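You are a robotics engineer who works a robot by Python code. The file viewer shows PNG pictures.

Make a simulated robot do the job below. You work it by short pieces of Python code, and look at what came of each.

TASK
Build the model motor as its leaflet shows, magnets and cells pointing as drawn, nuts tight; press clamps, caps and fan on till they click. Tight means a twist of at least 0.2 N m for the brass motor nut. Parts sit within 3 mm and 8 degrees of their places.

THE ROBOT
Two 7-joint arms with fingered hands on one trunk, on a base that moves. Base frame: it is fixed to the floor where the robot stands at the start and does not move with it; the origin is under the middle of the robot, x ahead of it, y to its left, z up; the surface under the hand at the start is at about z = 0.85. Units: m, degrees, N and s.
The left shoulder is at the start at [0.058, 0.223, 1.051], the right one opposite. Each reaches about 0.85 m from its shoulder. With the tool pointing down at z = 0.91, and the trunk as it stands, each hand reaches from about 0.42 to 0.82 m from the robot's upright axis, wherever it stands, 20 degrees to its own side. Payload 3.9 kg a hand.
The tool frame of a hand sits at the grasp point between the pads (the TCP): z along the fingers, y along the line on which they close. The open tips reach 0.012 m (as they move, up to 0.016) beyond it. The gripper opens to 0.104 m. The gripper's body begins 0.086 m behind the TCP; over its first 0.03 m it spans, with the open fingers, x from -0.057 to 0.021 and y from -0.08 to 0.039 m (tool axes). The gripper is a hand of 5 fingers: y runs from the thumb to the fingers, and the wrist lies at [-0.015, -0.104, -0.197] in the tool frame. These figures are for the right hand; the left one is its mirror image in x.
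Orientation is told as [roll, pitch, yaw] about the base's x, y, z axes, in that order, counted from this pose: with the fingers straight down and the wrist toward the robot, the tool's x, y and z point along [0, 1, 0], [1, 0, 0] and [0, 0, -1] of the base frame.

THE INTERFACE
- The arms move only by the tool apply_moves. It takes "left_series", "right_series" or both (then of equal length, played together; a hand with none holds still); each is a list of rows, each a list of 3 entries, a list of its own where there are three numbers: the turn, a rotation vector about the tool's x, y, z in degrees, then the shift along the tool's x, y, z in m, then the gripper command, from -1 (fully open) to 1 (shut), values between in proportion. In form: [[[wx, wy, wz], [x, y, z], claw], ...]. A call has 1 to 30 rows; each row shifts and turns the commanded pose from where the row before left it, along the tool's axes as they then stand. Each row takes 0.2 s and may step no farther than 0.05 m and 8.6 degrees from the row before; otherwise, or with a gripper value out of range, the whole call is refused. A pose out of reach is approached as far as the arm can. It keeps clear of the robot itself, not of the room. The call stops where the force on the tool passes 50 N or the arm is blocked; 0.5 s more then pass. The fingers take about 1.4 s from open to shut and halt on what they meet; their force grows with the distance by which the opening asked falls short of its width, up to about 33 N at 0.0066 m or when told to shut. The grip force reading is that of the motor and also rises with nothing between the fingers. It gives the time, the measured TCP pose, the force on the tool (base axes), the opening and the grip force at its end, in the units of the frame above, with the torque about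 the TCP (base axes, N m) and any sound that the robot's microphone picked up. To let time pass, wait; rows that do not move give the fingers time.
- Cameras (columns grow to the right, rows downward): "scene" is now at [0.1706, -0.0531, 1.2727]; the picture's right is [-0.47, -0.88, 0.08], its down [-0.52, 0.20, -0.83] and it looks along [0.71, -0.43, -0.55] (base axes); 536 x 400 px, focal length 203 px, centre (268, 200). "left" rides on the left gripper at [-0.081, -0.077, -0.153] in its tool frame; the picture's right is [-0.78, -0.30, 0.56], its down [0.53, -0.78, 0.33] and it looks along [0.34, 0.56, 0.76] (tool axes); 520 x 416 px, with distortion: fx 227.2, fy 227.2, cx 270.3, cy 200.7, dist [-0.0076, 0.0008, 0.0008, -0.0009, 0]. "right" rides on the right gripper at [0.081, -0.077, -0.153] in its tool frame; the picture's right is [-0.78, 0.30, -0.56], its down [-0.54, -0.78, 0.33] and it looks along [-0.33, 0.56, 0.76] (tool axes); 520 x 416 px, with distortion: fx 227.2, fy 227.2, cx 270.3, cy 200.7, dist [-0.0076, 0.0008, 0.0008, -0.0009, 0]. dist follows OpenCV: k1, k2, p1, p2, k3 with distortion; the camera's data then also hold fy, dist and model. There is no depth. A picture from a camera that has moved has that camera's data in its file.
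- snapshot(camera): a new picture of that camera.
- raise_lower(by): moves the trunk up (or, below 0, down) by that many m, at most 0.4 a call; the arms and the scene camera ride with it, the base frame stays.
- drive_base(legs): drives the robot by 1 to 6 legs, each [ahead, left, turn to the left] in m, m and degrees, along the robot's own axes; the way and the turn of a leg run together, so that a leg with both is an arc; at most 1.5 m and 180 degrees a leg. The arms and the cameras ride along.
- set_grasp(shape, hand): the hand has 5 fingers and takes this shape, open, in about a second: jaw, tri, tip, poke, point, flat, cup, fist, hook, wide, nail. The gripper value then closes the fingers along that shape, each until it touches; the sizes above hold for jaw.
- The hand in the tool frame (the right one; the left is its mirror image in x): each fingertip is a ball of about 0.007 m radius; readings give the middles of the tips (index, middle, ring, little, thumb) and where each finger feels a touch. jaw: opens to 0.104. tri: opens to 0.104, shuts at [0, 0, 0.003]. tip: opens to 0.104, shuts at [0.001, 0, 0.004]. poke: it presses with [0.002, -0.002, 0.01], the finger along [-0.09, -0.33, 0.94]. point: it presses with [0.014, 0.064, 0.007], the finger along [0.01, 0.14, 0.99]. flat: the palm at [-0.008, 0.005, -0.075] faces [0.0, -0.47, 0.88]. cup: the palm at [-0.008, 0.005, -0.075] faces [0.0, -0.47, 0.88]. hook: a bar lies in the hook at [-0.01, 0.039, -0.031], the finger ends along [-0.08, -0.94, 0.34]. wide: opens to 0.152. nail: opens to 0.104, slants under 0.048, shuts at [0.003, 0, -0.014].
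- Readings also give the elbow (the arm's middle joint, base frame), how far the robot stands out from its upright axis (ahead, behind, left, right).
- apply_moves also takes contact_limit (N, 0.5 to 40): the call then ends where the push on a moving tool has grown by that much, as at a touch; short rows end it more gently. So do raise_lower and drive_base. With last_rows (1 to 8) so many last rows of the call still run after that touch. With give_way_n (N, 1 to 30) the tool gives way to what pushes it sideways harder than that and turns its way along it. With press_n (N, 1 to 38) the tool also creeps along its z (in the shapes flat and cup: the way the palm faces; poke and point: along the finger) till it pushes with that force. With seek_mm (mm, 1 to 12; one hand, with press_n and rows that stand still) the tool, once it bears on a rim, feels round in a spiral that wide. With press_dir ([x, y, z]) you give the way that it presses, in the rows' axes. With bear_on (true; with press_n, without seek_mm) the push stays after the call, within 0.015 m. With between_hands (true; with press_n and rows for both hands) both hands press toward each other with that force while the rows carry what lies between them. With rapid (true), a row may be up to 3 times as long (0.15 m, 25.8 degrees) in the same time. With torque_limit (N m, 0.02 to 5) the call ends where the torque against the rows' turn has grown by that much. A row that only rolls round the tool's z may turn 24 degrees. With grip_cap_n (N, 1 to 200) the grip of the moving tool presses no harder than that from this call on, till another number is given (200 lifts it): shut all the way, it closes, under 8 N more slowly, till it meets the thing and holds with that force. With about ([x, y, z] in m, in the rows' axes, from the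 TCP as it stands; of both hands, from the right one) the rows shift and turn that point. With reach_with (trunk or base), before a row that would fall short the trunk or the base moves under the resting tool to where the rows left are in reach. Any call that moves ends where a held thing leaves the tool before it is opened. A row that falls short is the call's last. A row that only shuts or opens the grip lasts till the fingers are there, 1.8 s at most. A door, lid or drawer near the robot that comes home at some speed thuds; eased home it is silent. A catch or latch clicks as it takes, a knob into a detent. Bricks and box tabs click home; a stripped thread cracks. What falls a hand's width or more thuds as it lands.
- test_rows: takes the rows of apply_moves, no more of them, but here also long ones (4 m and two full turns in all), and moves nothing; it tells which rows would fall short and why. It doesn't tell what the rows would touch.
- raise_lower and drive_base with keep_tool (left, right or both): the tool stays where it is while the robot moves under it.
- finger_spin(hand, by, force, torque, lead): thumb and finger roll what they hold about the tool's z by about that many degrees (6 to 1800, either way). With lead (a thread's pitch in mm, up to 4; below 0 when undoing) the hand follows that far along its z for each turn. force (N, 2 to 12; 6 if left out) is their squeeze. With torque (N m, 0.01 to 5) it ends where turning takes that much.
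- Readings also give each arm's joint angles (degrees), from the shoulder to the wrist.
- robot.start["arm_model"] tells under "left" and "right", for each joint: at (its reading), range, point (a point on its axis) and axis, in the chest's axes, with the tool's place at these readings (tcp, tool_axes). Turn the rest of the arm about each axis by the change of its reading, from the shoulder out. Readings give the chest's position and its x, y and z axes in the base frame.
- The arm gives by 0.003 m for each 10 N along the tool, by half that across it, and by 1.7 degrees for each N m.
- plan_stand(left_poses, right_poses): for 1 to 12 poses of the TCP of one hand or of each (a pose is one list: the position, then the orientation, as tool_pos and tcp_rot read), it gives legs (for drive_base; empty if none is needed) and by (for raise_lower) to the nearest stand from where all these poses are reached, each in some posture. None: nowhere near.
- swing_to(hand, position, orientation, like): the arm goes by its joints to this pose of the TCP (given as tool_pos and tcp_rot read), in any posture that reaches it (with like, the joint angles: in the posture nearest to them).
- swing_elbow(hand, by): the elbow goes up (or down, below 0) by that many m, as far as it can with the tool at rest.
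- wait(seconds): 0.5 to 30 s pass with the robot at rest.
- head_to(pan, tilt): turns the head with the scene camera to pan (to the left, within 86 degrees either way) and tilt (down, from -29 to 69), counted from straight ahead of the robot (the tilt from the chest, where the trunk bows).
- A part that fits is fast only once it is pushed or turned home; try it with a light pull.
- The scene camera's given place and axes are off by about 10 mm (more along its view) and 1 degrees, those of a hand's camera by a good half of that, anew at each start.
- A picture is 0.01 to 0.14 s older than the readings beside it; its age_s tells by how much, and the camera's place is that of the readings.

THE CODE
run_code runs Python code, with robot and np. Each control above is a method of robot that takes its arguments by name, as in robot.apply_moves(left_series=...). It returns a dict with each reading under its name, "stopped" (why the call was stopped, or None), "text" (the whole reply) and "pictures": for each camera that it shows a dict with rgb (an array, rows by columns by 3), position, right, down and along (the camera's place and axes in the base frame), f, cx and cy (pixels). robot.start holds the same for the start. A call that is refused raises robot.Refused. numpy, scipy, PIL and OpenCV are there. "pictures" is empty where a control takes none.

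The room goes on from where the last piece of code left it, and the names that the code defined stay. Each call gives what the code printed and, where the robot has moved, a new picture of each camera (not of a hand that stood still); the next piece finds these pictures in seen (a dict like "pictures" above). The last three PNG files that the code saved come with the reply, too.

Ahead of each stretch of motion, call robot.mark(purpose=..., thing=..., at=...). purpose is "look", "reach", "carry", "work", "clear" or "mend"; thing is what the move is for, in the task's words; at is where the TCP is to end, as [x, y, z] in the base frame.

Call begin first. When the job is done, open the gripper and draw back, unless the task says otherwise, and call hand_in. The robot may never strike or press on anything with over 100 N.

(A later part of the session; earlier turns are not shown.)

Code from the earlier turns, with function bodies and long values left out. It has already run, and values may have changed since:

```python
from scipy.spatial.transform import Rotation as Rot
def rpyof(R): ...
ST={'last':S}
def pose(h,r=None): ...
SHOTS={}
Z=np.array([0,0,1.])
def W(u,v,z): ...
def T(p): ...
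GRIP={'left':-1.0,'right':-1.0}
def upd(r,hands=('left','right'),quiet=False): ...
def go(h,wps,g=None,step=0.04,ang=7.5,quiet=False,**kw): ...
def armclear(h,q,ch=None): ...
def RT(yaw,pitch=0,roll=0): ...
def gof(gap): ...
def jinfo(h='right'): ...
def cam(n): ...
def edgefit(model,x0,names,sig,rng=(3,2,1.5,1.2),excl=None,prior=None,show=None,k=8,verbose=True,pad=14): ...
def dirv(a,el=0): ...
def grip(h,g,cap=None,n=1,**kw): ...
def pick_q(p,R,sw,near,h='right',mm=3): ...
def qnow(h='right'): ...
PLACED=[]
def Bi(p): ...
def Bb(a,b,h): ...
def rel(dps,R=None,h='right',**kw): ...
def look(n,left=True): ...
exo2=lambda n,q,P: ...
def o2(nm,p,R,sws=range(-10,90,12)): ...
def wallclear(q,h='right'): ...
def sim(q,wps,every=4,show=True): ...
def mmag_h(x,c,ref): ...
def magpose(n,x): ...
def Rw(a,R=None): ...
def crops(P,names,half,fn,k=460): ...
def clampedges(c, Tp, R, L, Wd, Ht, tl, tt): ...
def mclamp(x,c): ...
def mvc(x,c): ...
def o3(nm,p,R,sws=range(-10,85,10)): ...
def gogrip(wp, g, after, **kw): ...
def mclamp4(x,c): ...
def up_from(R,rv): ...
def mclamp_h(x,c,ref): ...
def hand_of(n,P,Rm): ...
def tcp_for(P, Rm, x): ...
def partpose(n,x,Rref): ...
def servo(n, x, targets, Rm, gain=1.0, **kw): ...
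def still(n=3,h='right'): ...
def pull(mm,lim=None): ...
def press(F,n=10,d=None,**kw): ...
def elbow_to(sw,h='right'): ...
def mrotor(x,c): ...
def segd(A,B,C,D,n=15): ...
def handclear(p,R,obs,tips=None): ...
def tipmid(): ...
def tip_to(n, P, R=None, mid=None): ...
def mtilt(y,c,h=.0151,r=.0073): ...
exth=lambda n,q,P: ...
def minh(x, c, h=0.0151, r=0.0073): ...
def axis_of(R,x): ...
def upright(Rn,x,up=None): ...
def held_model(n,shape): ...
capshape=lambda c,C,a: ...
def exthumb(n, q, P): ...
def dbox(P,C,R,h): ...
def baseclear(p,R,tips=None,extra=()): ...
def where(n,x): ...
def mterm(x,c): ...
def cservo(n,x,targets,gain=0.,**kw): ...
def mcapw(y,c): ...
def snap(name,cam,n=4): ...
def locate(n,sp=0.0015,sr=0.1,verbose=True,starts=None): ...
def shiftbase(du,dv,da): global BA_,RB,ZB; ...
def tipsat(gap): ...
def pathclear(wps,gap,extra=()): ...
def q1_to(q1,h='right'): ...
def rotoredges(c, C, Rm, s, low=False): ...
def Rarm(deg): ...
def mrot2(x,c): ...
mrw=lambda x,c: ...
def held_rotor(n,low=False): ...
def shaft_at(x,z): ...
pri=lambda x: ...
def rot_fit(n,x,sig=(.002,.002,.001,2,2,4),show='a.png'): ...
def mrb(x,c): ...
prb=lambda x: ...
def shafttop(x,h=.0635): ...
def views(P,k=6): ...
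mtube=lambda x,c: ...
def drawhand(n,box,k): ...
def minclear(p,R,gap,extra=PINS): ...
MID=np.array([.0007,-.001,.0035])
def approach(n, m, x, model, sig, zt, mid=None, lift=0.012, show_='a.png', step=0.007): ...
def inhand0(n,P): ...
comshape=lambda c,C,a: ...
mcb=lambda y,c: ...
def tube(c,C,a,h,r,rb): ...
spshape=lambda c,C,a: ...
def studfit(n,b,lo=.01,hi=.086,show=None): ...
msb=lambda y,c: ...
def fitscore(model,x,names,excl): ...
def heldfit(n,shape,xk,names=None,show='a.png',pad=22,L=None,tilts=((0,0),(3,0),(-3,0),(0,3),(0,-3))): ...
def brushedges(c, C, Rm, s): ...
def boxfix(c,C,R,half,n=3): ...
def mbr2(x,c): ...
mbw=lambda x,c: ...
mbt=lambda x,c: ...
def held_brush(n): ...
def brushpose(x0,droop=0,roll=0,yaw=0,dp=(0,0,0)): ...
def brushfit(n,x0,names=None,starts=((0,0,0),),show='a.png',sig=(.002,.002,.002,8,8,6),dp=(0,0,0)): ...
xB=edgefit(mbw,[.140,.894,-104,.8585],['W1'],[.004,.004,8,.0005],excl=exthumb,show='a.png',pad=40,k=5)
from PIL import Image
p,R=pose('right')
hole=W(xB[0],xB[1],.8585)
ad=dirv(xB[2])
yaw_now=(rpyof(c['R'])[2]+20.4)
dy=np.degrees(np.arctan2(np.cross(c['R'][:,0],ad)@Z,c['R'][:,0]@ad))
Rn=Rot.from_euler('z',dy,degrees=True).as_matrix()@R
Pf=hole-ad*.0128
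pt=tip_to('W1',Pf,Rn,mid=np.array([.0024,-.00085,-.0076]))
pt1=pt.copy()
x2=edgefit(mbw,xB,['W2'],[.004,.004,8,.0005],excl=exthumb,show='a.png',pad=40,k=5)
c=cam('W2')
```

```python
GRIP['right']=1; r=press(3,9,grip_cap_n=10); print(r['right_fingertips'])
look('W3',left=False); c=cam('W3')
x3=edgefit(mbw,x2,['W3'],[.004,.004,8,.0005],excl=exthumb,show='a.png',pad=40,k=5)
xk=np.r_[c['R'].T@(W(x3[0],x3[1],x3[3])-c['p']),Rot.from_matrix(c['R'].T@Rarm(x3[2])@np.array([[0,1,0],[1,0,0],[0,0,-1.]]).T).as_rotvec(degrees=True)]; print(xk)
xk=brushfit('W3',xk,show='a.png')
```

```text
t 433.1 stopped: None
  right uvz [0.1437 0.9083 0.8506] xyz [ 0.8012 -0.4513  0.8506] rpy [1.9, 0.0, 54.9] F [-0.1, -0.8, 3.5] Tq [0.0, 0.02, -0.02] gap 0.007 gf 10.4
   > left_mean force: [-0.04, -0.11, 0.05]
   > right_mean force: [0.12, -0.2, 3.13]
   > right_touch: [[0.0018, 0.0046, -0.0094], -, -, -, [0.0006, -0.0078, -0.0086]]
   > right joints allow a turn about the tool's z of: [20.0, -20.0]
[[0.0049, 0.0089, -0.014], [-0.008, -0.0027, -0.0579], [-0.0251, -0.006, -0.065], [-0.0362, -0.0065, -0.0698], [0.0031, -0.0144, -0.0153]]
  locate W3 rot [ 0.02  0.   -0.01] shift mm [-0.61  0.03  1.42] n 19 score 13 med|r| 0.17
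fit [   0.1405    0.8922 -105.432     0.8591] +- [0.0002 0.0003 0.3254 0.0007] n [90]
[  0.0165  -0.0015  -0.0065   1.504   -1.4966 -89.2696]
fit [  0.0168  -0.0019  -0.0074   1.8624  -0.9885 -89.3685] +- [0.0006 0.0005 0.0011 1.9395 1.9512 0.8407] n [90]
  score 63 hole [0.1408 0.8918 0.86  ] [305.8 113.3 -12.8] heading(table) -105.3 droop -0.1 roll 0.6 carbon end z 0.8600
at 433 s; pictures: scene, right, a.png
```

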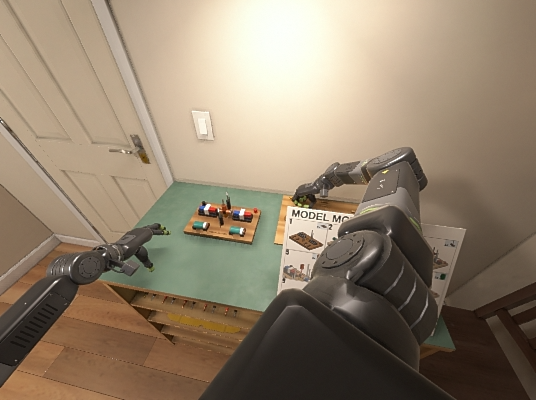

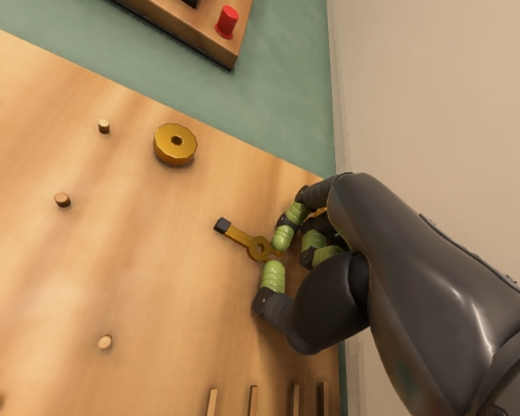

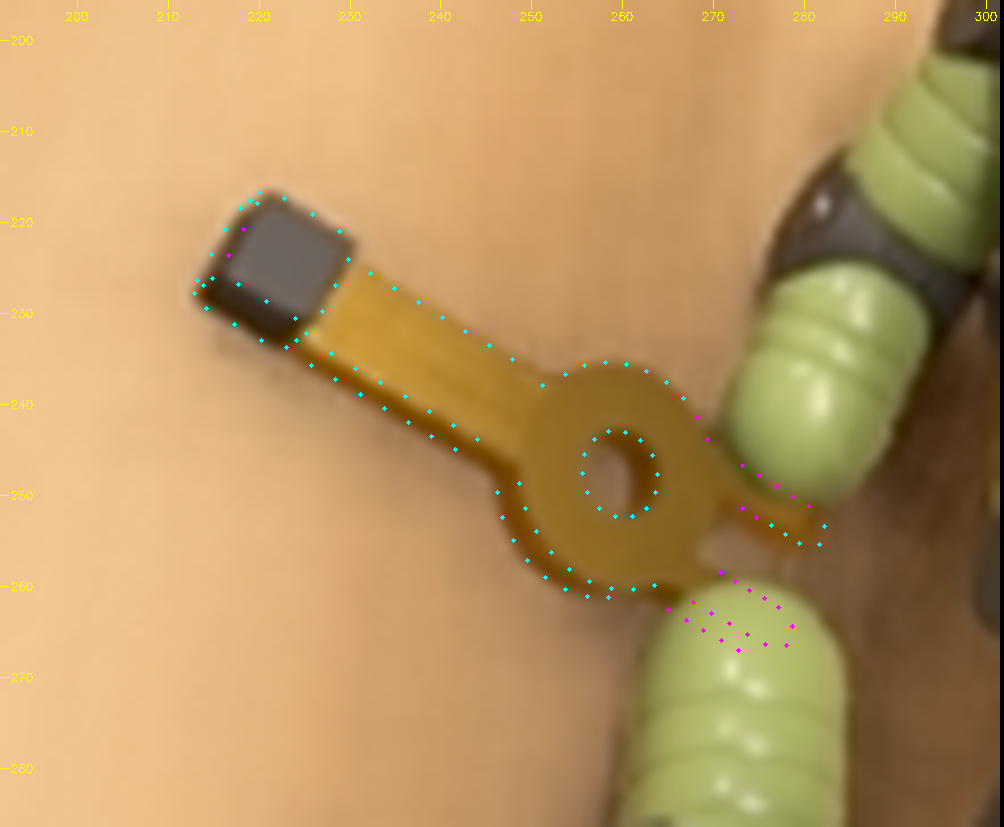

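```python
robot.mark(purpose='carry',thing='brush',at=Bb(0,.059,.05).tolist())
r=rel([Z*.024],step=.008)
look('W4',left=False)
xk4=brushfit('W4',xk,starts=[(0,0,0),(8,0,0),(16,0,0),(28,0,0)])
```

```text
t 434.3 stopped: None
  right uvz [0.1432 0.9075 0.8739] xyz [ 0.8007 -0.4506  0.8739] rpy [1.9, 0.2, 54.9] F [-0.3, -0.1, -0.1] Tq [-0.05, -0.03, -0.05] gap 0.006 gf 9.8
   > right_touch: [[0.0013, 0.004, -0.0078], -, -, -, [0.0002, -0.0089, -0.0076]]
   > right joints allow a turn about the tool's z of: [20.0, -30.0]
  locate W4 rot [-0.01 -0.01  0.  ] shift mm [-0.69  0.85 -0.41] n 39 score 26 med|r| 0.27
fit [  0.0151  -0.001   -0.0023  -5.6096 -29.8453 -94.4878] +- [0.0005 0.0004 0.001  3.399  4.0467 0.9961] n [86]
  score 52 hole [0.1397 0.8937 0.8763] [304.7 115.2   3.6] heading(table) -101.3 droop 14.2 roll -21.2 carbon end z 0.8675
at 434 s; pictures: scene, right, a.png
```

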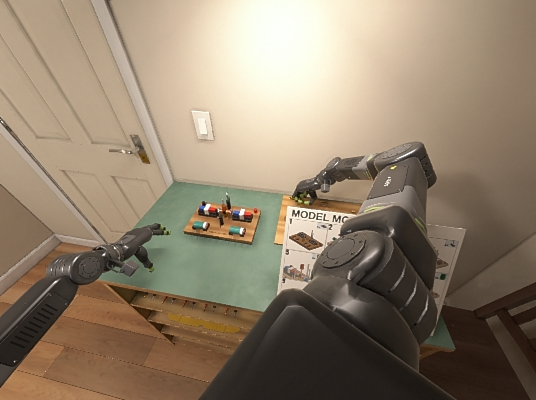

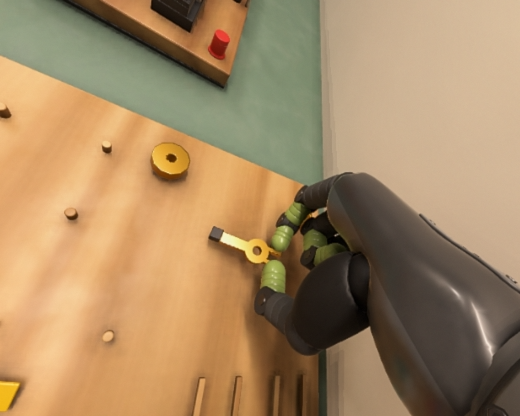

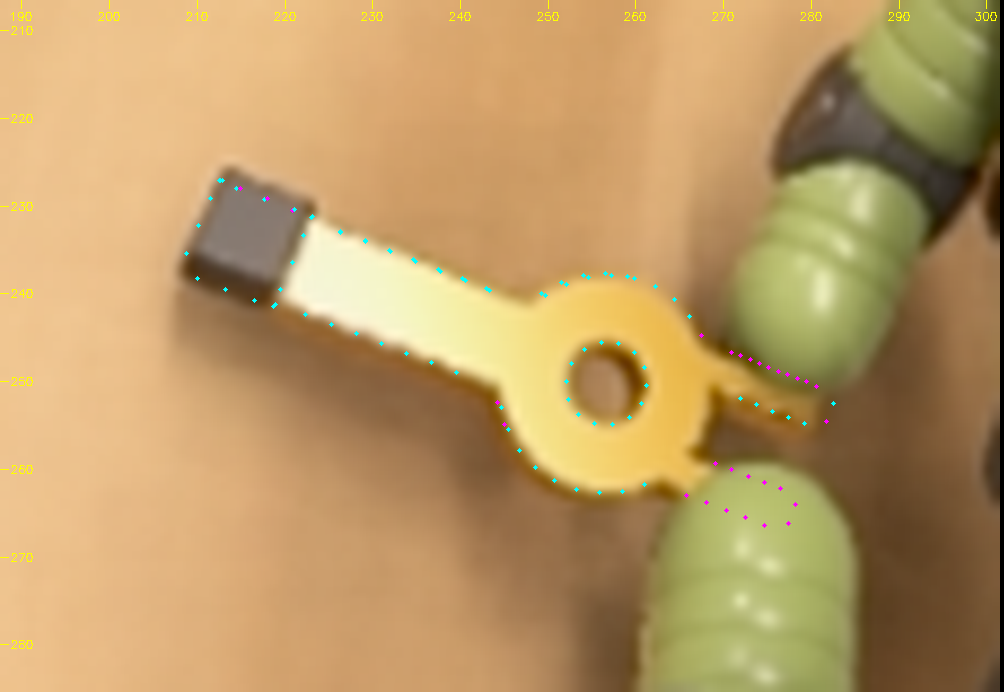

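```python
m=held_brush('W4'); res=[]
for dr in (10,18,24,30,36):
  for ro in (-10,0,10):
    x0=brushpose(xk,dr,ro,0); 
    # pivot about the pinch
    x0[:3]=np.array([.001,-.002,-.006])+up_from(np.eye(3),x0[3:6])[:,0]*.0145
    x=edgefit(m,x0,['W4'],(.002,.002,.002,8,8,6),excl=exthumb,verbose=False); c=cam('W4'); Rm=up_from(c['R'],x[3:6])
    res.append((fitscore(m,x,['W4'],exthumb),x,-np.degrees(np.arcsin(Rm[2,0])),np.degrees(np.arcsin(Rm[2,1]))))
res.sort(key=lambda t:-t[0])
for s,x,d,ro in res[:8]: print(round(s),x.round(4),round(d,1),round(ro,1))
xk4=brushfit('W4',res[0][1])
```

```text
65 [  0.0149  -0.0019  -0.0018   7.2452 -17.5389 -93.2556] 13.9 -5.8
65 [  0.015   -0.002   -0.002    7.86   -16.5806 -93.2066] 13.7 -4.9
65 [  0.0148  -0.0018  -0.0017   7.4938 -17.932  -93.1229] 14.3 -5.9
64 [  0.0147  -0.0016  -0.0014   6.0707 -19.0789 -93.5171] 14.2 -7.5
62 [  0.0152  -0.0022  -0.0023   7.3257 -15.2787 -93.5402] 12.5 -4.4
62 [  0.015   -0.002   -0.002    7.258  -16.971  -93.3281] 13.6 -5.5
62 [  0.015   -0.002   -0.002    7.8778 -16.3678 -93.2682] 13.6 -4.7
62 [  0.0129  -0.0001   0.0005   7.9144 -34.9363 -90.1607] 25.3 -15.8
fit [  0.0151  -0.002   -0.0021   5.6858 -16.5995 -93.9008] +- [0.0005 0.0005 0.0009 3.6652 3.3514 1.3069] n [86]
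  score 61 hole [0.1406 0.8934 0.876 ] [305.7 114.9   3.3] heading(table) -100.9 droop 12.4 roll -6.2 carbon end z 0.8683
at 434 s; pictures: a.png
```

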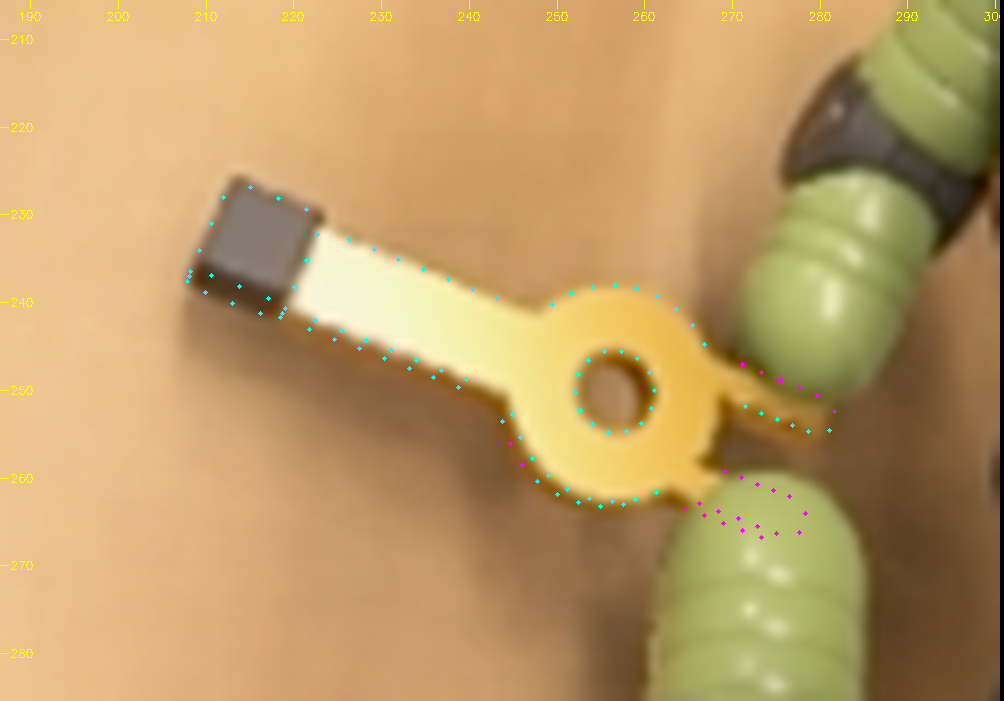

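```python
for i,ob in enumerate(PLACED): print(i,ob[0],(1e3*Bi(ob[1])).round(1),[np.round(o,4) if np.size(o)<4 else '..' for o in ob[2:]])
print(tipsat(.008).round(4))
tp=tipsat(.008); mid=(tp[0]+tp[4])/2
for nm,b in (('B',.046-.032),('A',-.046+.032)):
  for pitch in (-3,):
    for roll in (-20,-10,0,10,20):
        R=RT(90.9,pitch,roll); p=Bb(0,b,.0453+.0075)-R@mid
        print(nm,pitch,roll,baseclear(p,R,tp))
```

```text
0 box [-73. -75.  13.] ['..', array([0.025, 0.012, 0.012])]
1 box [ 72.5 -75.   13. ] ['..', array([0.025, 0.012, 0.012])]
2 box [73. -0. 26.] ['..', array([0.035 , 0.008 , 0.0062])]
3 box [-73.   0.  26.] ['..', array([0.035 , 0.008 , 0.0062])]
4 box [73. -0. 25.] ['..', array([0.008 , 0.0165, 0.013 ])]
5 box [-73.   0.  25.] ['..', array([0.008 , 0.0165, 0.013 ])]
6 cyl [-115.    46.     1.5] [np.float64(0.0151), np.float64(0.0073)]
7 cyl [115.  46.   2.] [np.float64(0.0151), np.float64(0.0073)]
8 box [ 0.   0.  27.5] ['..', array([0.028 , 0.009 , 0.0085])]
9 cyl [ 0.  0. 35.] [np.float64(0.057), np.float64(0.003)]
10 cyl [ 0.   0.  36.6] [np.float64(0.0238), np.float64(0.009)]
11 cyl [ -0. -46.   0.] [np.float64(0.0453), np.float64(0.008)]
12 cyl [ 0. 46.  0.] [np.float64(0.0453), np.float64(0.008)]
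[[ 0.      0.0098  0.0042]
 [-0.009  -0.004  -0.047 ]
 [-0.025  -0.007  -0.055 ]
 [-0.0364 -0.008  -0.062 ]
 [ 0.     -0.0112  0.003 ]]
B -3 -20 {2: (np.float64(24.3), 12), 3: (np.float64(23.8), 1), 8: (np.float64(7.0), 12), 9: (np.float64(-3.6), 3), 10: (np.float64(-2.1), 12), 12: (np.float64(16.2), 12), 'studB': (np.float64(10.5), 10), 'studF': (np.float64(28.8), 14)}
B -3 -10 {2: (np.float64(24.4), 12), 3: (np.float64(24.2), 1), 8: (np.float64(7.0), 12), 9: (np.float64(3.1), 14), 10: (np.float64(-2.1), 12), 12: (np.float64(16.1), 12), 'studB': (np.float64(2.6), 7)}
B -3 0 {2: (np.float64(24.4), 12), 3: (np.float64(24.6), 1), 8: (np.float64(7.1), 12), 9: (np.float64(4.1), 12), 10: (np.float64(-2.0), 12), 12: (np.float64(16.0), 12), 'studB': (np.float64(-5.7), 7)}
B -3 10 {2: (np.float64(24.4), 12), 3: (np.float64(24.7), 1), 8: (np.float64(7.1), 12), 9: (np.float64(4.2), 12), 10: (np.float64(-1.9), 12), 12: (np.float64(15.9), 12), 'studB': (np.float64(-11.9), 7)}
B -3 20 {2: (np.float64(24.4), 12), 3: (np.float64(24.7), 1), 8: (np.float64(7.1), 12), 9: (np.float64(4.2), 12), 10: (np.float64(-1.8), 12), 12: (np.float64(15.8), 12), 'studB': (np.float64(-8.0), 7)}
A -3 -20 {2: (np.float64(24.4), 12), 3: (np.float64(24.8), 1), 8: (np.float64(7.1), 12), 9: (np.float64(-4.8), 7), 10: (np.float64(-1.8), 12), 11: (np.float64(15.8), 12), 'studF': (np.float64(7.4), 14)}
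A -3 -10 {2: (np.float64(24.4), 12), 3: (np.float64(24.8), 1), 8: (np.float64(7.1), 12), 9: (np.float64(-7.2), 7), 10: (np.float64(-1.9), 12), 11: (np.float64(15.9), 12), 'studB': (np.float64(22.4), 10), 'studF': (np.float64(12.8), 14)}
A -3 0 {2: (np.float64(24.4), 12), 3: (np.float64(24.6), 1), 8: (np.float64(7.1), 12), 9: (np.float64(-7.5), 3), 10: (np.float64(-2.0), 12), 11: (np.float64(16.0), 12), 'studB': (np.float64(12.2), 10), 'studF': (np.float64(19.0), 14)}
A -3 10 {2: (np.float64(24.4), 12), 3: (np.float64(24.3), 1), 8: (np.float64(7.0), 12), 9: (np.float64(-10.9), 3), 10: (np.float64(-2.1), 12), 11: (np.float64(16.1), 12), 'studB': (np.float64(2.8), 10), 'studF': (np.float64(20.3), 12)}
A -3 20 {2: (np.float64(24.3), 12), 3: (np.float64(23.8), 1), 8: (np.float64(7.0), 12), 9: (np.float64(-7.0), 4), 10: (np.float64(-2.1), 12), 11: (np.float64(16.2), 12), 12: (np.float64(22.2), 10), 'studB': (np.float64(-4.0), 9), 'studF': (np.float64(20.4), 12)}
at 434 s; pictures: none, as the robot has not moved
```

```python
robot.mark(purpose='mend',thing='brush',at=W(.1432,.9075,.851).tolist())
r=rel([-Z*.0235],step=.006,contact_limit=2)
r=grip('right',gof(.022),cap=7)
p,R=pose('right')
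Rp=RT(75,-3,-11)
print('sim up'); q=sim(qnow(),[(p+Z*.01,R),(W(.133,.864,.897),Rp),(W(.133,.864,.870),Rp)],every=2)
Rpl=RT(90.9,-3,-11)
q=sim(q,[(W(.133,.864,.93),Rp),(W(.05,.83,1.0),RT(82,-3,-11)),(Bb(0,.014,.12),Rpl),(Bb(0,.014,.056),Rpl)],every=3)
```

```text
t 436.2 stopped: stopped in row 6 (right hand): the force on the tool changed by as much as was asked; the commanded pose now lies on the row's line, as far along as the tool got
  right uvz [0.143  0.908  0.8532] xyz [ 0.8012 -0.4505  0.8532] rpy [2.0, 0.2, 55.0] F [0.1, -0.8, 0.2] Tq [0.01, 0.03, 0.02] gap 0.006 gf 9.9
   > right_touch: [[0.0008, 0.0038, -0.0077], -, -, -, [-0.0005, -0.0078, -0.0078]]
   > right joints allow a turn about the tool's z of: [20.0, -20.0]
   > stopped in row 6 (right hand): the force on the tool changed by as much as was asked; the commanded pose now lies on the row's line, as far along as the tool got
t 437.8 stopped: None
  right uvz [0.1434 0.9076 0.8528] xyz [ 0.8007 -0.4508  0.8528] rpy [1.9, 0.2, 55.0] F [0.2, -0.7, -1.1] Tq [-0.02, 0.03, 0.04] gap 0.0226 gf 0.1
   > left_mean force: [-0.1, 0.1, 0.08]
   > right_mean force: [0.05, 0.07, 0.08]
   > right joints allow a turn about the tool's z of: [20.0, -20.0]
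  tips [[0.0029, 0.019, -0.0123], [-0.0082, -0.0034, -0.0484], [-0.0248, -0.0063, -0.0569], [-0.0377, -0.0075, -0.0631], [0.0021, -0.0194, -0.0142]]
sim up
   [0.142 0.903 0.866] yaw   75 [ 38  88 -81  59 163 -39 -85] sw 51 leaf 67 wall 39
   [0.134 0.87  0.893] yaw   75 [ 40 100 -85  84 164 -17 -89] sw 49 leaf 78 wall 82
   [0.133 0.864 0.87 ] yaw   75 [  57   98 -102   84  164  -13  -93] sw 50 leaf 60 wall 89
   err 0.0028 min leaf 60 wall 39 margin 0 end [  57   98 -102   84  164  -13  -93] sw 50
   [0.133 0.864 0.912] yaw   75 [ 47 103 -89  89 151 -15 -78] sw 52 leaf 78 wall 89
   [0.082 0.843 0.973] yaw   79 [ 29 107 -64  97 134 -17 -57] sw 55 leaf 71 wall 109
   [0.008 0.822 0.999] yaw   84 [  9 105 -37  99 116 -21 -36] sw 60 leaf 58 wall 131
   [-0.078  0.805  0.996] yaw   87 [-35 108   7  95 109 -19 -24] sw 59 leaf 92 wall 148
   [-0.163  0.788  0.993] yaw   91 [-56 120  25  87 119 -16 -26] sw 53 leaf 127 wall 165
   [-0.163  0.788  0.929] yaw   91 [-66 122  29  83 124  -9 -32] sw 50 leaf 106 wall 159
   err 0.0251 min leaf 58 wall 89 margin 0 end [-66 122  29  83 124  -9 -32] sw 50
at 438 s; pictures: scene, right
```

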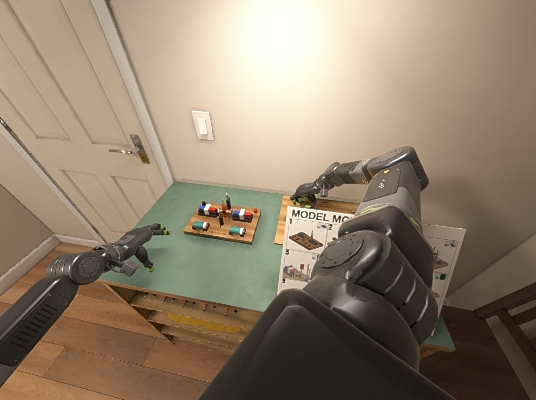

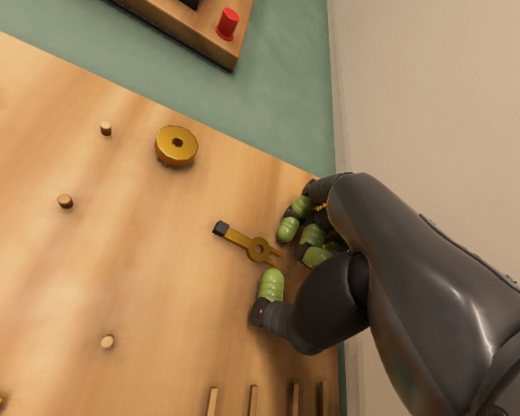

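```python
look('W5',left=False)
xB=edgefit(mbw,x2,['W5'],[.004,.004,8,.0005],excl=exthumb,show='a.png',pad=40,k=5)
Pc=W(xB[0],xB[1],.8585)+dirv(xB[2])*.032
for roll in (-11,-6,0):
  for nm,P,R in (('pick',Pc+Z*.0115,RT(xB[2]+180,-3,roll)),('hi',W(.05,.83,1.0),RT(82,-3,roll)),('place',Bb(0,.014,.056),RT(90.9,-3,roll))):
    for sw in (50,60,70,80,90,100):
        q=pick_q(P,R,sw,np.array([80,95,-110,70,163,-30,-90.]),'right',0)
        if q is not None: print(roll,nm,sw,q.round().astype(int),'leaf %.0f wall %.0f'%(1000*armclear('right',q),1000*wallclear(q)))
```

```text
locate W5 rot [-0.  0. -0.] shift mm [-0.59  0.94 -0.02] n 20 score 13 med|r| 0.36
fit [   0.1408    0.8925 -102.7291    0.8589] +- [0.0002 0.0003 0.2483 0.0006] n [113]
-11 pick 50 [  58   98 -103   84  -13   15   83] leaf 60 wall 92
-11 pick 60 [  93  101 -130   84  139  -18  -75] leaf 43 wall 92
-11 pick 70 [ 112  106 -142   84  120  -24  -63] leaf 23 wall 92
-11 pick 80 [ 125  111 -145   84  107  -30  -56] leaf -2 wall 92
-11 pick 90 [ 134  116 -146   84   98  -37  -54] leaf -27 wall 92
-11 pick 100 [ 141  122 -145   84   90  -44  -53] leaf -42 wall 92
-11 hi 50 [ 10 112 -46  99 145 -16 -61] leaf 63 wall 123
-11 hi 60 [ 27 107 -56  99 122 -21 -44] leaf 63 wall 123
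-11 hi 70 [ 53 104 -74  99 109 -29 -36] leaf 63 wall 123
-11 hi 80 [ 85 103 -98  99 100 -36 -33] leaf 63 wall 123
-11 hi 90 [ 113  106 -119   99   93  -44  -31] leaf 50 wall 123
-11 hi 100 [ 133  110 -131   99   86  -52  -31] leaf 13 wall 123
-11 place 60 [ 102   64 -134   83  102  -17  -19] leaf 85 wall 165
-11 place 70 [  89   68 -115   83   93  -23  -16] leaf 76 wall 165
-11 place 80 [ 73  69 -92  83  86 -30 -17] leaf 51 wall 165
-11 place 90 [ 55  68 -68  83  80 -37 -18] leaf 22 wall 165
-11 place 100 [ 42  64 -48  83  74 -44 -21] leaf -7 wall 165
-6 pick 50 [  58   97 -103   79  -13   22   87] leaf 65 wall 87
-6 pick 60 [  97  100 -133   79  145  -25  -78] leaf 49 wall 87
-6 pick 70 [ 116  104 -144   79  128  -29  -68] leaf 27 wall 87
-6 pick 80 [-52  70  32  79 115 -35 -61] leaf 4 wall 87
-6 pick 90 [-43  65  32  79 105 -41 -57] leaf -19 wall 87
-6 pick 100 [ 144  120 -147   79   96  -48  -56] leaf -35 wall 87
-6 hi 50 [  8 111 -44  95 154 -22 -68] leaf 76 wall 118
-6 hi 60 [ 25 106 -53  95 134 -26 -53] leaf 76 wall 118
-6 hi 70 [ 50 103 -71  95 119 -33 -44] leaf 76 wall 118
-6 hi 80 [ 84 102 -97  95 109 -40 -38] leaf 76 wall 118
-6 hi 90 [ 115  104 -120   95  100  -47  -35] leaf 50 wall 118
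-6 hi 100 [ 135  108 -133   95   93  -55  -34] leaf 14 wall 118
-6 place 60 [ 101   63 -133   79  123  -20  -37] leaf 92 wall 160
-6 place 70 [  89   67 -114   79  109  -26  -29] leaf 76 wall 160
-6 place 80 [ 73  68 -91  79  98 -32 -26] leaf 50 wall 160
-6 place 90 [ 57  67 -69  79  90 -39 -25] leaf 23 wall 160
-6 place 100 [ 44  64 -49  79  83 -45 -26] leaf -5 wall 160
0 pick 50 [  61   94 -105   73  -13   31   89] leaf 69 wall 81
0 pick 60 [ 106   98 -142   73  150  -33  -80] leaf 51 wall 82
0 pick 70 [-56  77  29  73 135 -37 -71] leaf 31 wall 82
0 pick 80 [-46  72  27  73 123 -42 -65] leaf 7 wall 82
0 pick 90 [-39  67  28  73 112 -47 -61] leaf -19 wall 82
0 pick 100 [-32  62  30  73 103 -53 -59] leaf -43 wall 82
0 hi 50 [  4 109 -41  90 161 -30 -71] leaf 94 wall 113
0 hi 60 [ 21 104 -49  90 143 -33 -59] leaf 94 wall 113
0 hi 70 [ 47 101 -68  90 129 -38 -49] leaf 94 wall 113
0 hi 80 [ 85 100 -98  90 118 -44 -43] leaf 86 wall 113
0 hi 90 [ 119  102 -123   90  108  -51  -40] leaf 50 wall 113
0 hi 100 [ 139  107 -136   90  100  -58  -37] leaf 15 wall 113
0 place 50 [ 106   58 -145   73  158  -23  -62] leaf 106 wall 141
0 place 60 [  98   63 -130   73  139  -26  -49] leaf 94 wall 141
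0 place 70 [  87   66 -112   73  124  -31  -41] leaf 73 wall 141
0 place 80 [ 73  67 -91  73 111 -36 -36] leaf 48 wall 141
0 place 90 [ 59  66 -70  73 101 -42 -33] leaf 23 wall 141
0 place 100 [ 47  63 -51  73  93 -48 -32] leaf -3 wall 141
at 438 s; pictures: a.png
```

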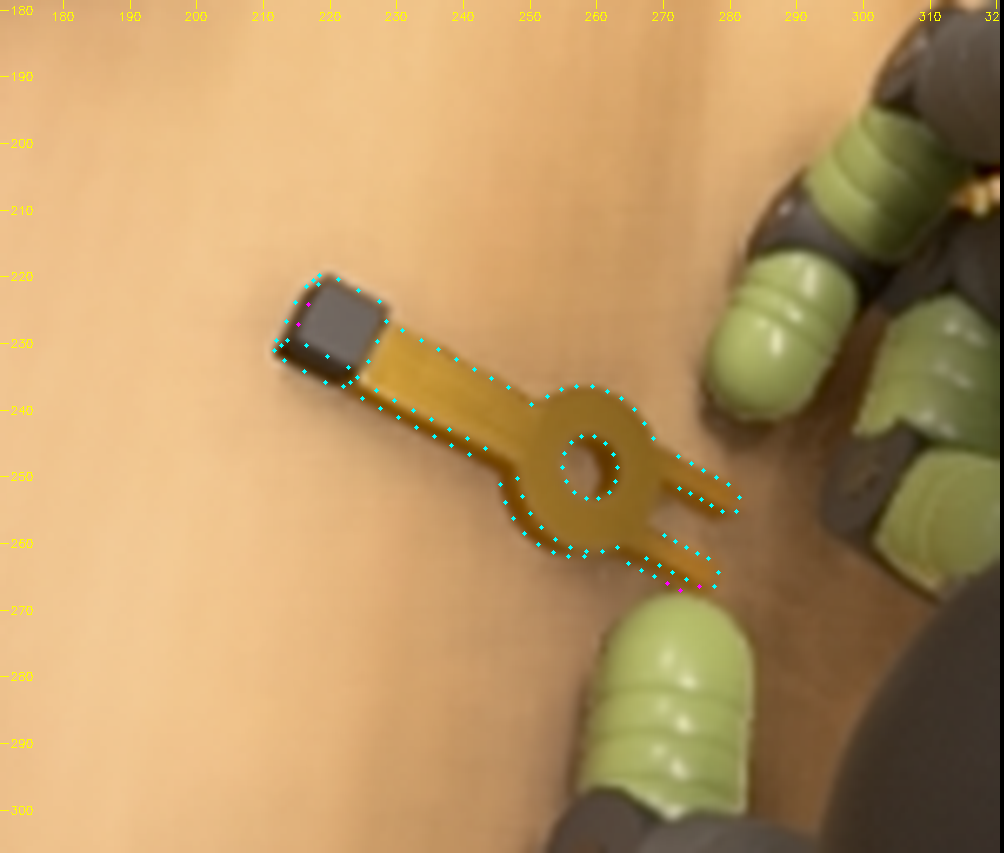

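```python
p,R=pose('right'); yawB=xB[2]+180; Rp=RT(yawB,-3,-11)
robot.mark(purpose='mend',thing='brush',at=(Pc+Z*.0115).tolist())
r=go('right',[(p+Z*.012,R),(Pc+Z*.040,RT(yawB,-2,-4))],step=.02); jinfo('right')
r=elbow_to(61)
r=upd(robot.set_grasp(shape='tip',hand='right'),('right',)); GRIP['right']=-1
q=sim(qnow(),[(Pc+Z*.026,Rp),(Pc+Z*.0115,Rp)],every=1)
```

```text
t 440.0 stopped: None
  right uvz [0.1335 0.8611 0.8968] xyz [ 0.7605 -0.4253  0.8968] rpy [-4.0, -1.8, 57.0] F [0.8, -0.2, 0.0] Tq [-0.01, 0.04, 0.0] gap 0.0225 gf 0.2
   > right joints allow a turn about the tool's z of: [50.0, -130.0]
  joints [37.5, 99.5, -81.2, 81.3, 163.2, -25.0, -86.4] sw 50 clear 85 tips [[0.0029, 0.019, -0.0123], [-0.0083, -0.0041, -0.0469], [-0.0254, -0.0076, -0.0545], [-0.0359, -0.0082, -0.0616], [0.0021, -0.0194, -0.0142]] trunk [-0.372, 0.02]
  elbow by -0.029 [  79.  100. -113.   81.  141.  -29.  -71.]
t 441.5 stopped: None
  right uvz [0.1336 0.8614 0.8967] xyz [ 0.7608 -0.4255  0.8967] rpy [-4.0, -1.8, 57.0] F [0.0, 1.0, -0.8] Tq [0.03, 0.04, 0.01] gap 0.0225 gf 0.2
  joints [74.2, 100.1, -109.7, 81.2, 143.9, -28.1, -73.0] sw 59 clear 69 tips [[0.0029, 0.019, -0.0123], [-0.0083, -0.0041, -0.0469], [-0.0254, -0.0076, -0.0545], [-0.0359, -0.0082, -0.0616], [0.0021, -0.0194, -0.0142]] trunk [-0.372, 0.02]
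t 442.4 stopped: None
  right uvz [0.1335 0.8614 0.8968] xyz [ 0.7608 -0.4254  0.8968] rpy [-4.0, -1.8, 57.0] F [0.2, -0.2, -0.3] Tq [0.0, -0.02, -0.01] gap 0.0985 gf 0.1
   [0.133 0.861 0.896] yaw   77 [  74  100 -110   82  144  -25  -74] sw 59 leaf 66 wall 87
   [0.134 0.861 0.888] yaw   77 [  74  101 -113   85  144  -20  -77] sw 57 leaf 60 wall 90
   [0.134 0.861 0.877] yaw   77 [  77  100 -117   85  148  -17  -81] sw 56 leaf 54 wall 92
   [0.134 0.861 0.87 ] yaw   77 [  79   99 -120   84  151  -16  -84] sw 55 leaf 51 wall 92
   err 0.0001 min leaf 51 wall 87 margin 13 end [  79   99 -120   84  151  -16  -84] sw 55
at 442 s; pictures: scene, right
```

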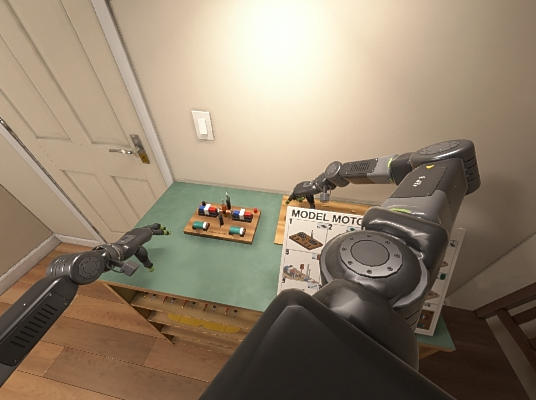

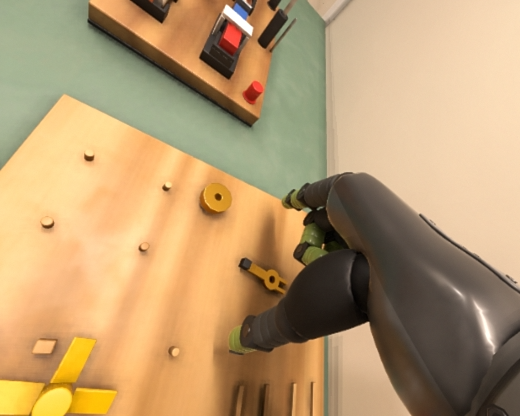

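```python
look('W6',left=False)
xB=edgefit(mbw,xB,['W6'],[.003,.003,5,.0003],excl=exthumb,verbose=True); Pc=W(xB[0],xB[1],.8585)+dirv(xB[2])*.0320
Rp=RT(xB[2]+180,-3,-11)
p1=tip_to('W6',Pc+Z*.0085,Rp,mid=MID)
r=go('right',[(p1+Z*.02,Rp),(p1+Z*.004,Rp)],g=gof(.021),step=.004,ang=2)
look('W7',left=False)
x2=edgefit(mbw,xB,['W7'],[.003,.003,5,.0003],excl=exthumb,show='a.png',pad=40,k=5); c=cam('W7')
Pc=W(x2[0],x2[1],.8585)+dirv(x2[2])*.0320
print('carbon in tool',(1e3*c['R'].T@(Pc+Z*.0085-c['p'])).round(1),(c['R'].T@dirv(x2[2])).round(3),r['right_fingertips']); jinfo('right')
```

```text
locate W6 rot [ 0.   -0.03  0.01] shift mm [-0.7   1.58 -0.06] n 116 score 82 med|r| 0.25
fit [   0.1407    0.8927 -102.5766    0.8589] +- [0.0002 0.0004 0.2841 0.0006] n [110]
t 444.8 stopped: None
  right uvz [0.1332 0.8603 0.8749] xyz [ 0.7599 -0.4247  0.8749] rpy [-11.0, -3.3, 56.8] F [-1.0, -0.1, 0.8] Tq [0.02, -0.03, 0.0] gap 0.0206 gf 0.1
   > right joints allow a turn about the tool's z of: [10.0, -140.0]
  locate W7 rot [-0.03 -0.    0.01] shift mm [-0.83  1.45 -0.23] n 78 score 52 med|r| 0.3
fit [   0.1394    0.8924 -100.3103    0.8588] +- [0.0006 0.0006 1.1417 0.0006] n [33]
carbon in tool [ 1.9 -1.9  7.3] [ 0.98  -0.043 -0.193] [[0.0015, 0.0175, 0.0043], [-0.0094, -0.0031, -0.0468], [-0.0254, -0.0076, -0.0545], [-0.0361, -0.0082, -0.0605], [0.0002, -0.0185, 0.0035]]
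  joints [78.9, 100.6, -118.1, 85.5, 144.8, -16.7, -78.5] sw 57 clear 51 tips [[0.0015, 0.0175, 0.0043], [-0.0094, -0.0031, -0.0468], [-0.0254, -0.0076, -0.0545], [-0.0361, -0.0082, -0.0605], [0.0002, -0.0185, 0.0035]] trunk [-0.372, 0.02]
at 445 s; pictures: scene, right, a.png
```

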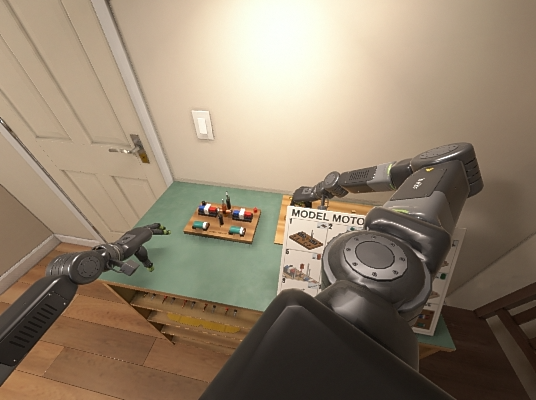

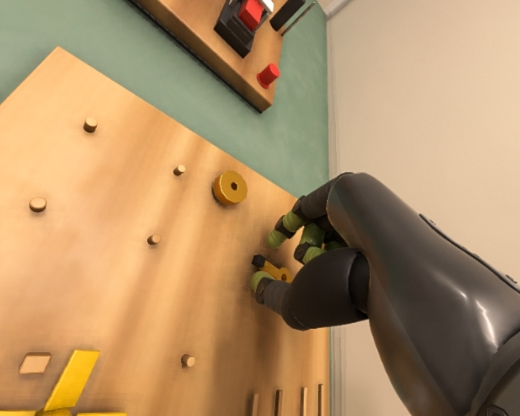

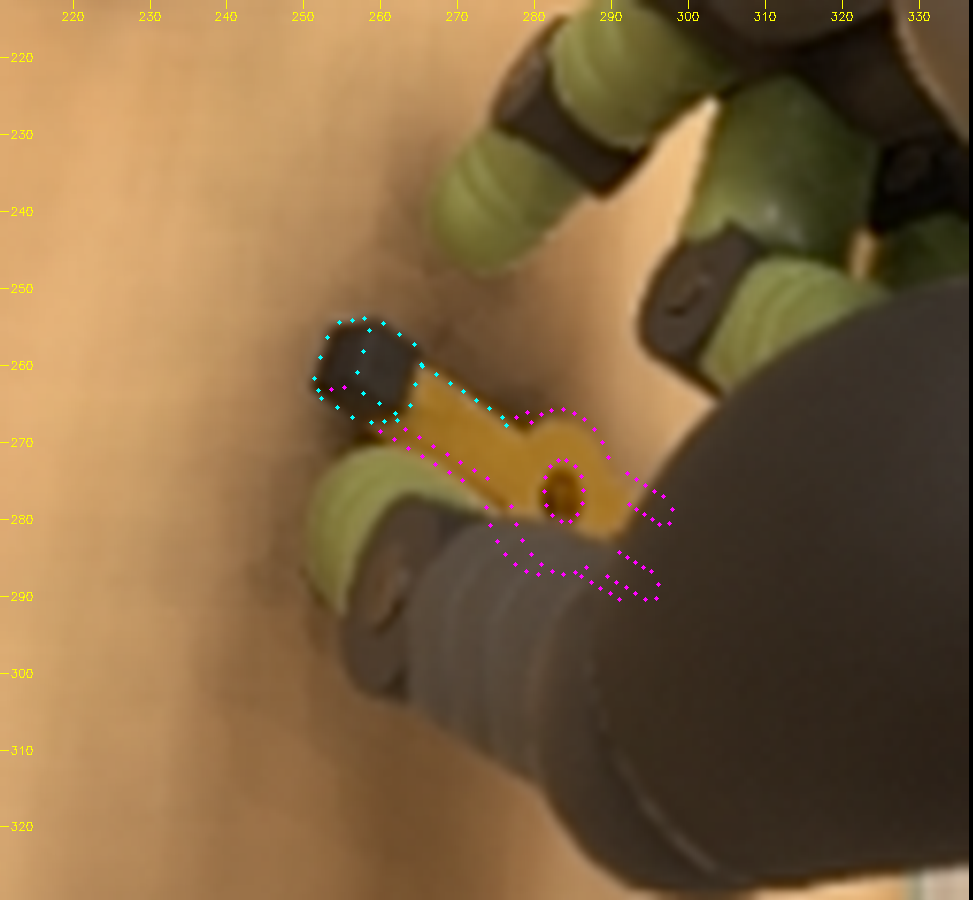

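```python
Pc=W(xB[0],xB[1],.8585)+dirv(xB[2])*.0320
print('carbon in tool (W6 fit)',(1e3*c['R'].T@(Pc+Z*.0085-c['p'])).round(1))
Pc2=(Pc+W(x2[0],x2[1],.8585)+dirv(x2[2])*.0320)/2
p1=tip_to('W7',Pc2+Z*.0085,mid=MID); R=pose('right')[1]
r=go('right',[(p1+Z*.001,R),(p1-Z*.003,R)],step=.002,contact_limit=2)
GRIP['right']=1; r=press(2,9,grip_cap_n=7); print(r['right_fingertips'])
look('W8',left=False); c=cam('W8')
x3=edgefit(mbw,xB,['W8'],[.002,.002,4,.0003],excl=exthumb,show='a.png',pad=40,k=5)
```

```text
carbon in tool (W6 fit) [ 1.4 -1.8  7.4]
t 446.3 stopped: stopped in row 5 (right hand): the force on the tool changed by as much as was asked; the commanded pose now lies on the row's line, as far along as the tool got
  right uvz [0.1336 0.8609 0.872 ] xyz [ 0.7603 -0.4253  0.872 ] rpy [-11.0, -3.2, 56.8] F [-0.3, -0.1, 0.5] Tq [0.01, 0.01, -0.01] gap 0.0204 gf 0.1
   > right_touch: [-, -, -, -, [0.0028, -0.0219, 0.0122]]
   > right joints allow a turn about the tool's z of: [10.0, -140.0]
   > stopped in row 5 (right hand): the force on the tool changed by as much as was asked; the commanded pose now lies on the row's line, as far along as the tool got
t 449.5 stopped: None
  right uvz [0.1333 0.8599 0.875 ] xyz [ 0.7595 -0.4247  0.875 ] rpy [-11.0, -3.3, 56.7] F [0.5, 0.7, 4.1] Tq [0.02, 0.0, 0.01] gap 0.0014 gf 2.1
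   > left_mean force: [-0.04, -0.02, -0.02]
   > right_mean force: [0.06, -0.48, 2.92]
   > right_touch: [[0.0016, 0.0024, 0.0054], -, -, -, -]
   > right joints allow a turn about the tool's z of: [10.0, -140.0]
[[0.0024, 0.0049, 0.0033], [-0.0088, -0.002, -0.0572], [-0.0248, -0.0054, -0.0638], [-0.0371, -0.006, -0.0686], [-0.0003, -0.0061, 0.002]]
  locate W8 rot [-0.   -0.02  0.02] shift mm [-0.17  0.95 -0.05] n 78 score 48 med|r| 0.28
fit [   0.1392    0.8928 -102.2214    0.8589] +- [0.0026 0.0008 4.2138 0.0006] n [7]
at 449 s; pictures: scene, right, a.png
```

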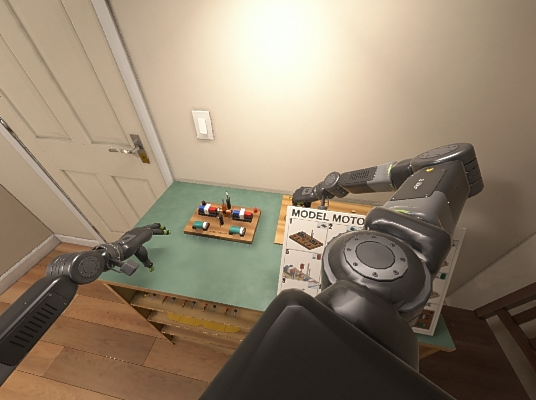

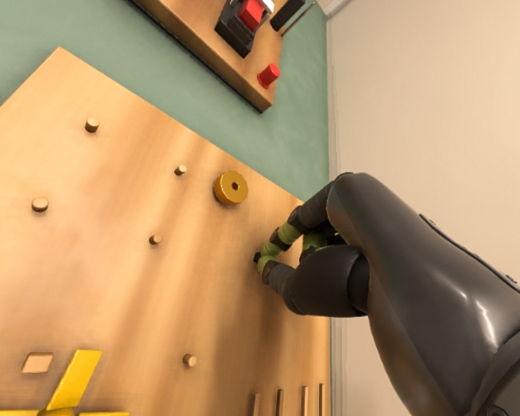

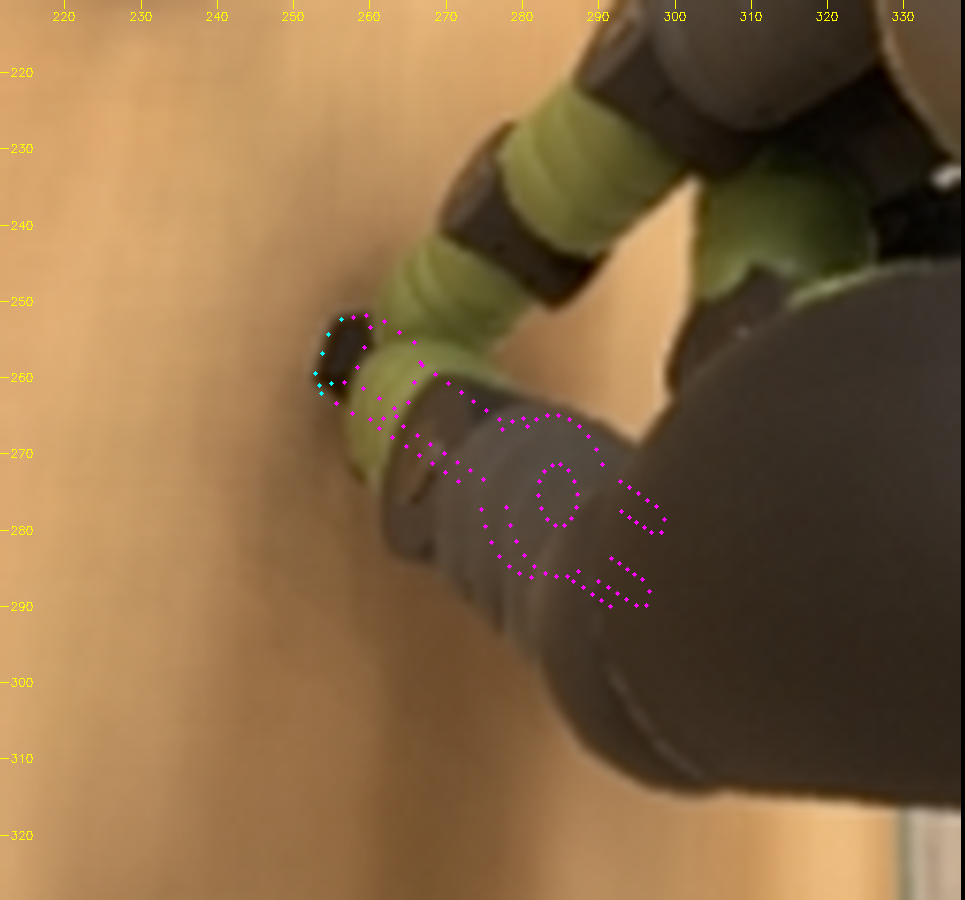

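```python
p,R=pose('right'); Rp=RT(xB[2]+180,2,-11)
pm=p+R@MID
r=go('right',[(pm+Z*.001-Rp@MID,Rp)],g=gof(.018),ang=1.2)
look('W9',left=False); c=cam('W9')
ex2=lambda n,q,P: (q[:,1]>268)&(q[:,0]<275)|(q[:,1]>278)|(q[:,0]>290)
x2=edgefit(mbw,xB,['W9'],[.003,.003,5,.0003],excl=ex2,show='a.png',pad=40,k=5)
Pc=W(x2[0],x2[1],.8585)+dirv(x2[2])*.0320
print('carbon in tool',(1e3*c['R'].T@(Pc+Z*.0085-c['p'])).round(1),(c['R'].T@dirv(x2[2])).round(3),r['right_fingertips']); jinfo('right')
```

```text
t 451.1 stopped: None
  right uvz [0.1339 0.8602 0.8742] xyz [ 0.7596 -0.4254  0.8742] rpy [-11.1, 2.1, 57.2] F [-0.5, -0.5, 0.2] Tq [-0.01, -0.01, 0.01] gap 0.0162 gf 0.1
   > right joints allow a turn about the tool's z of: [0.0, -140.0]
  locate W9 rot [-0.01 -0.01  0.  ] shift mm [-0.31  0.96 -0.17] n 52 score 32 med|r| 0.29
fit [   0.1396    0.8924 -102.8534    0.859 ] +- [0.0002 0.0005 0.5088 0.0006] n [63]
carbon in tool [1.5 1.4 6.8] [ 0.981  0.008 -0.193] [[0.0004, 0.016, 0.0039], [-0.0094, -0.0036, -0.0474], [-0.0251, -0.0077, -0.0549], [-0.0377, -0.0079, -0.0616], [0.0001, -0.0174, 0.002]]
  joints [67.7, 98.7, -106.8, 85.8, 127.7, -18.5, -60.8] sw 57 clear 60 tips [[0.0004, 0.016, 0.0039], [-0.0094, -0.0036, -0.0474], [-0.0251, -0.0077, -0.0549], [-0.0377, -0.0079, -0.0616], [0.0001, -0.0174, 0.002]] trunk [-0.37, 0.021]
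at 451 s; pictures: scene, right, a.png
```

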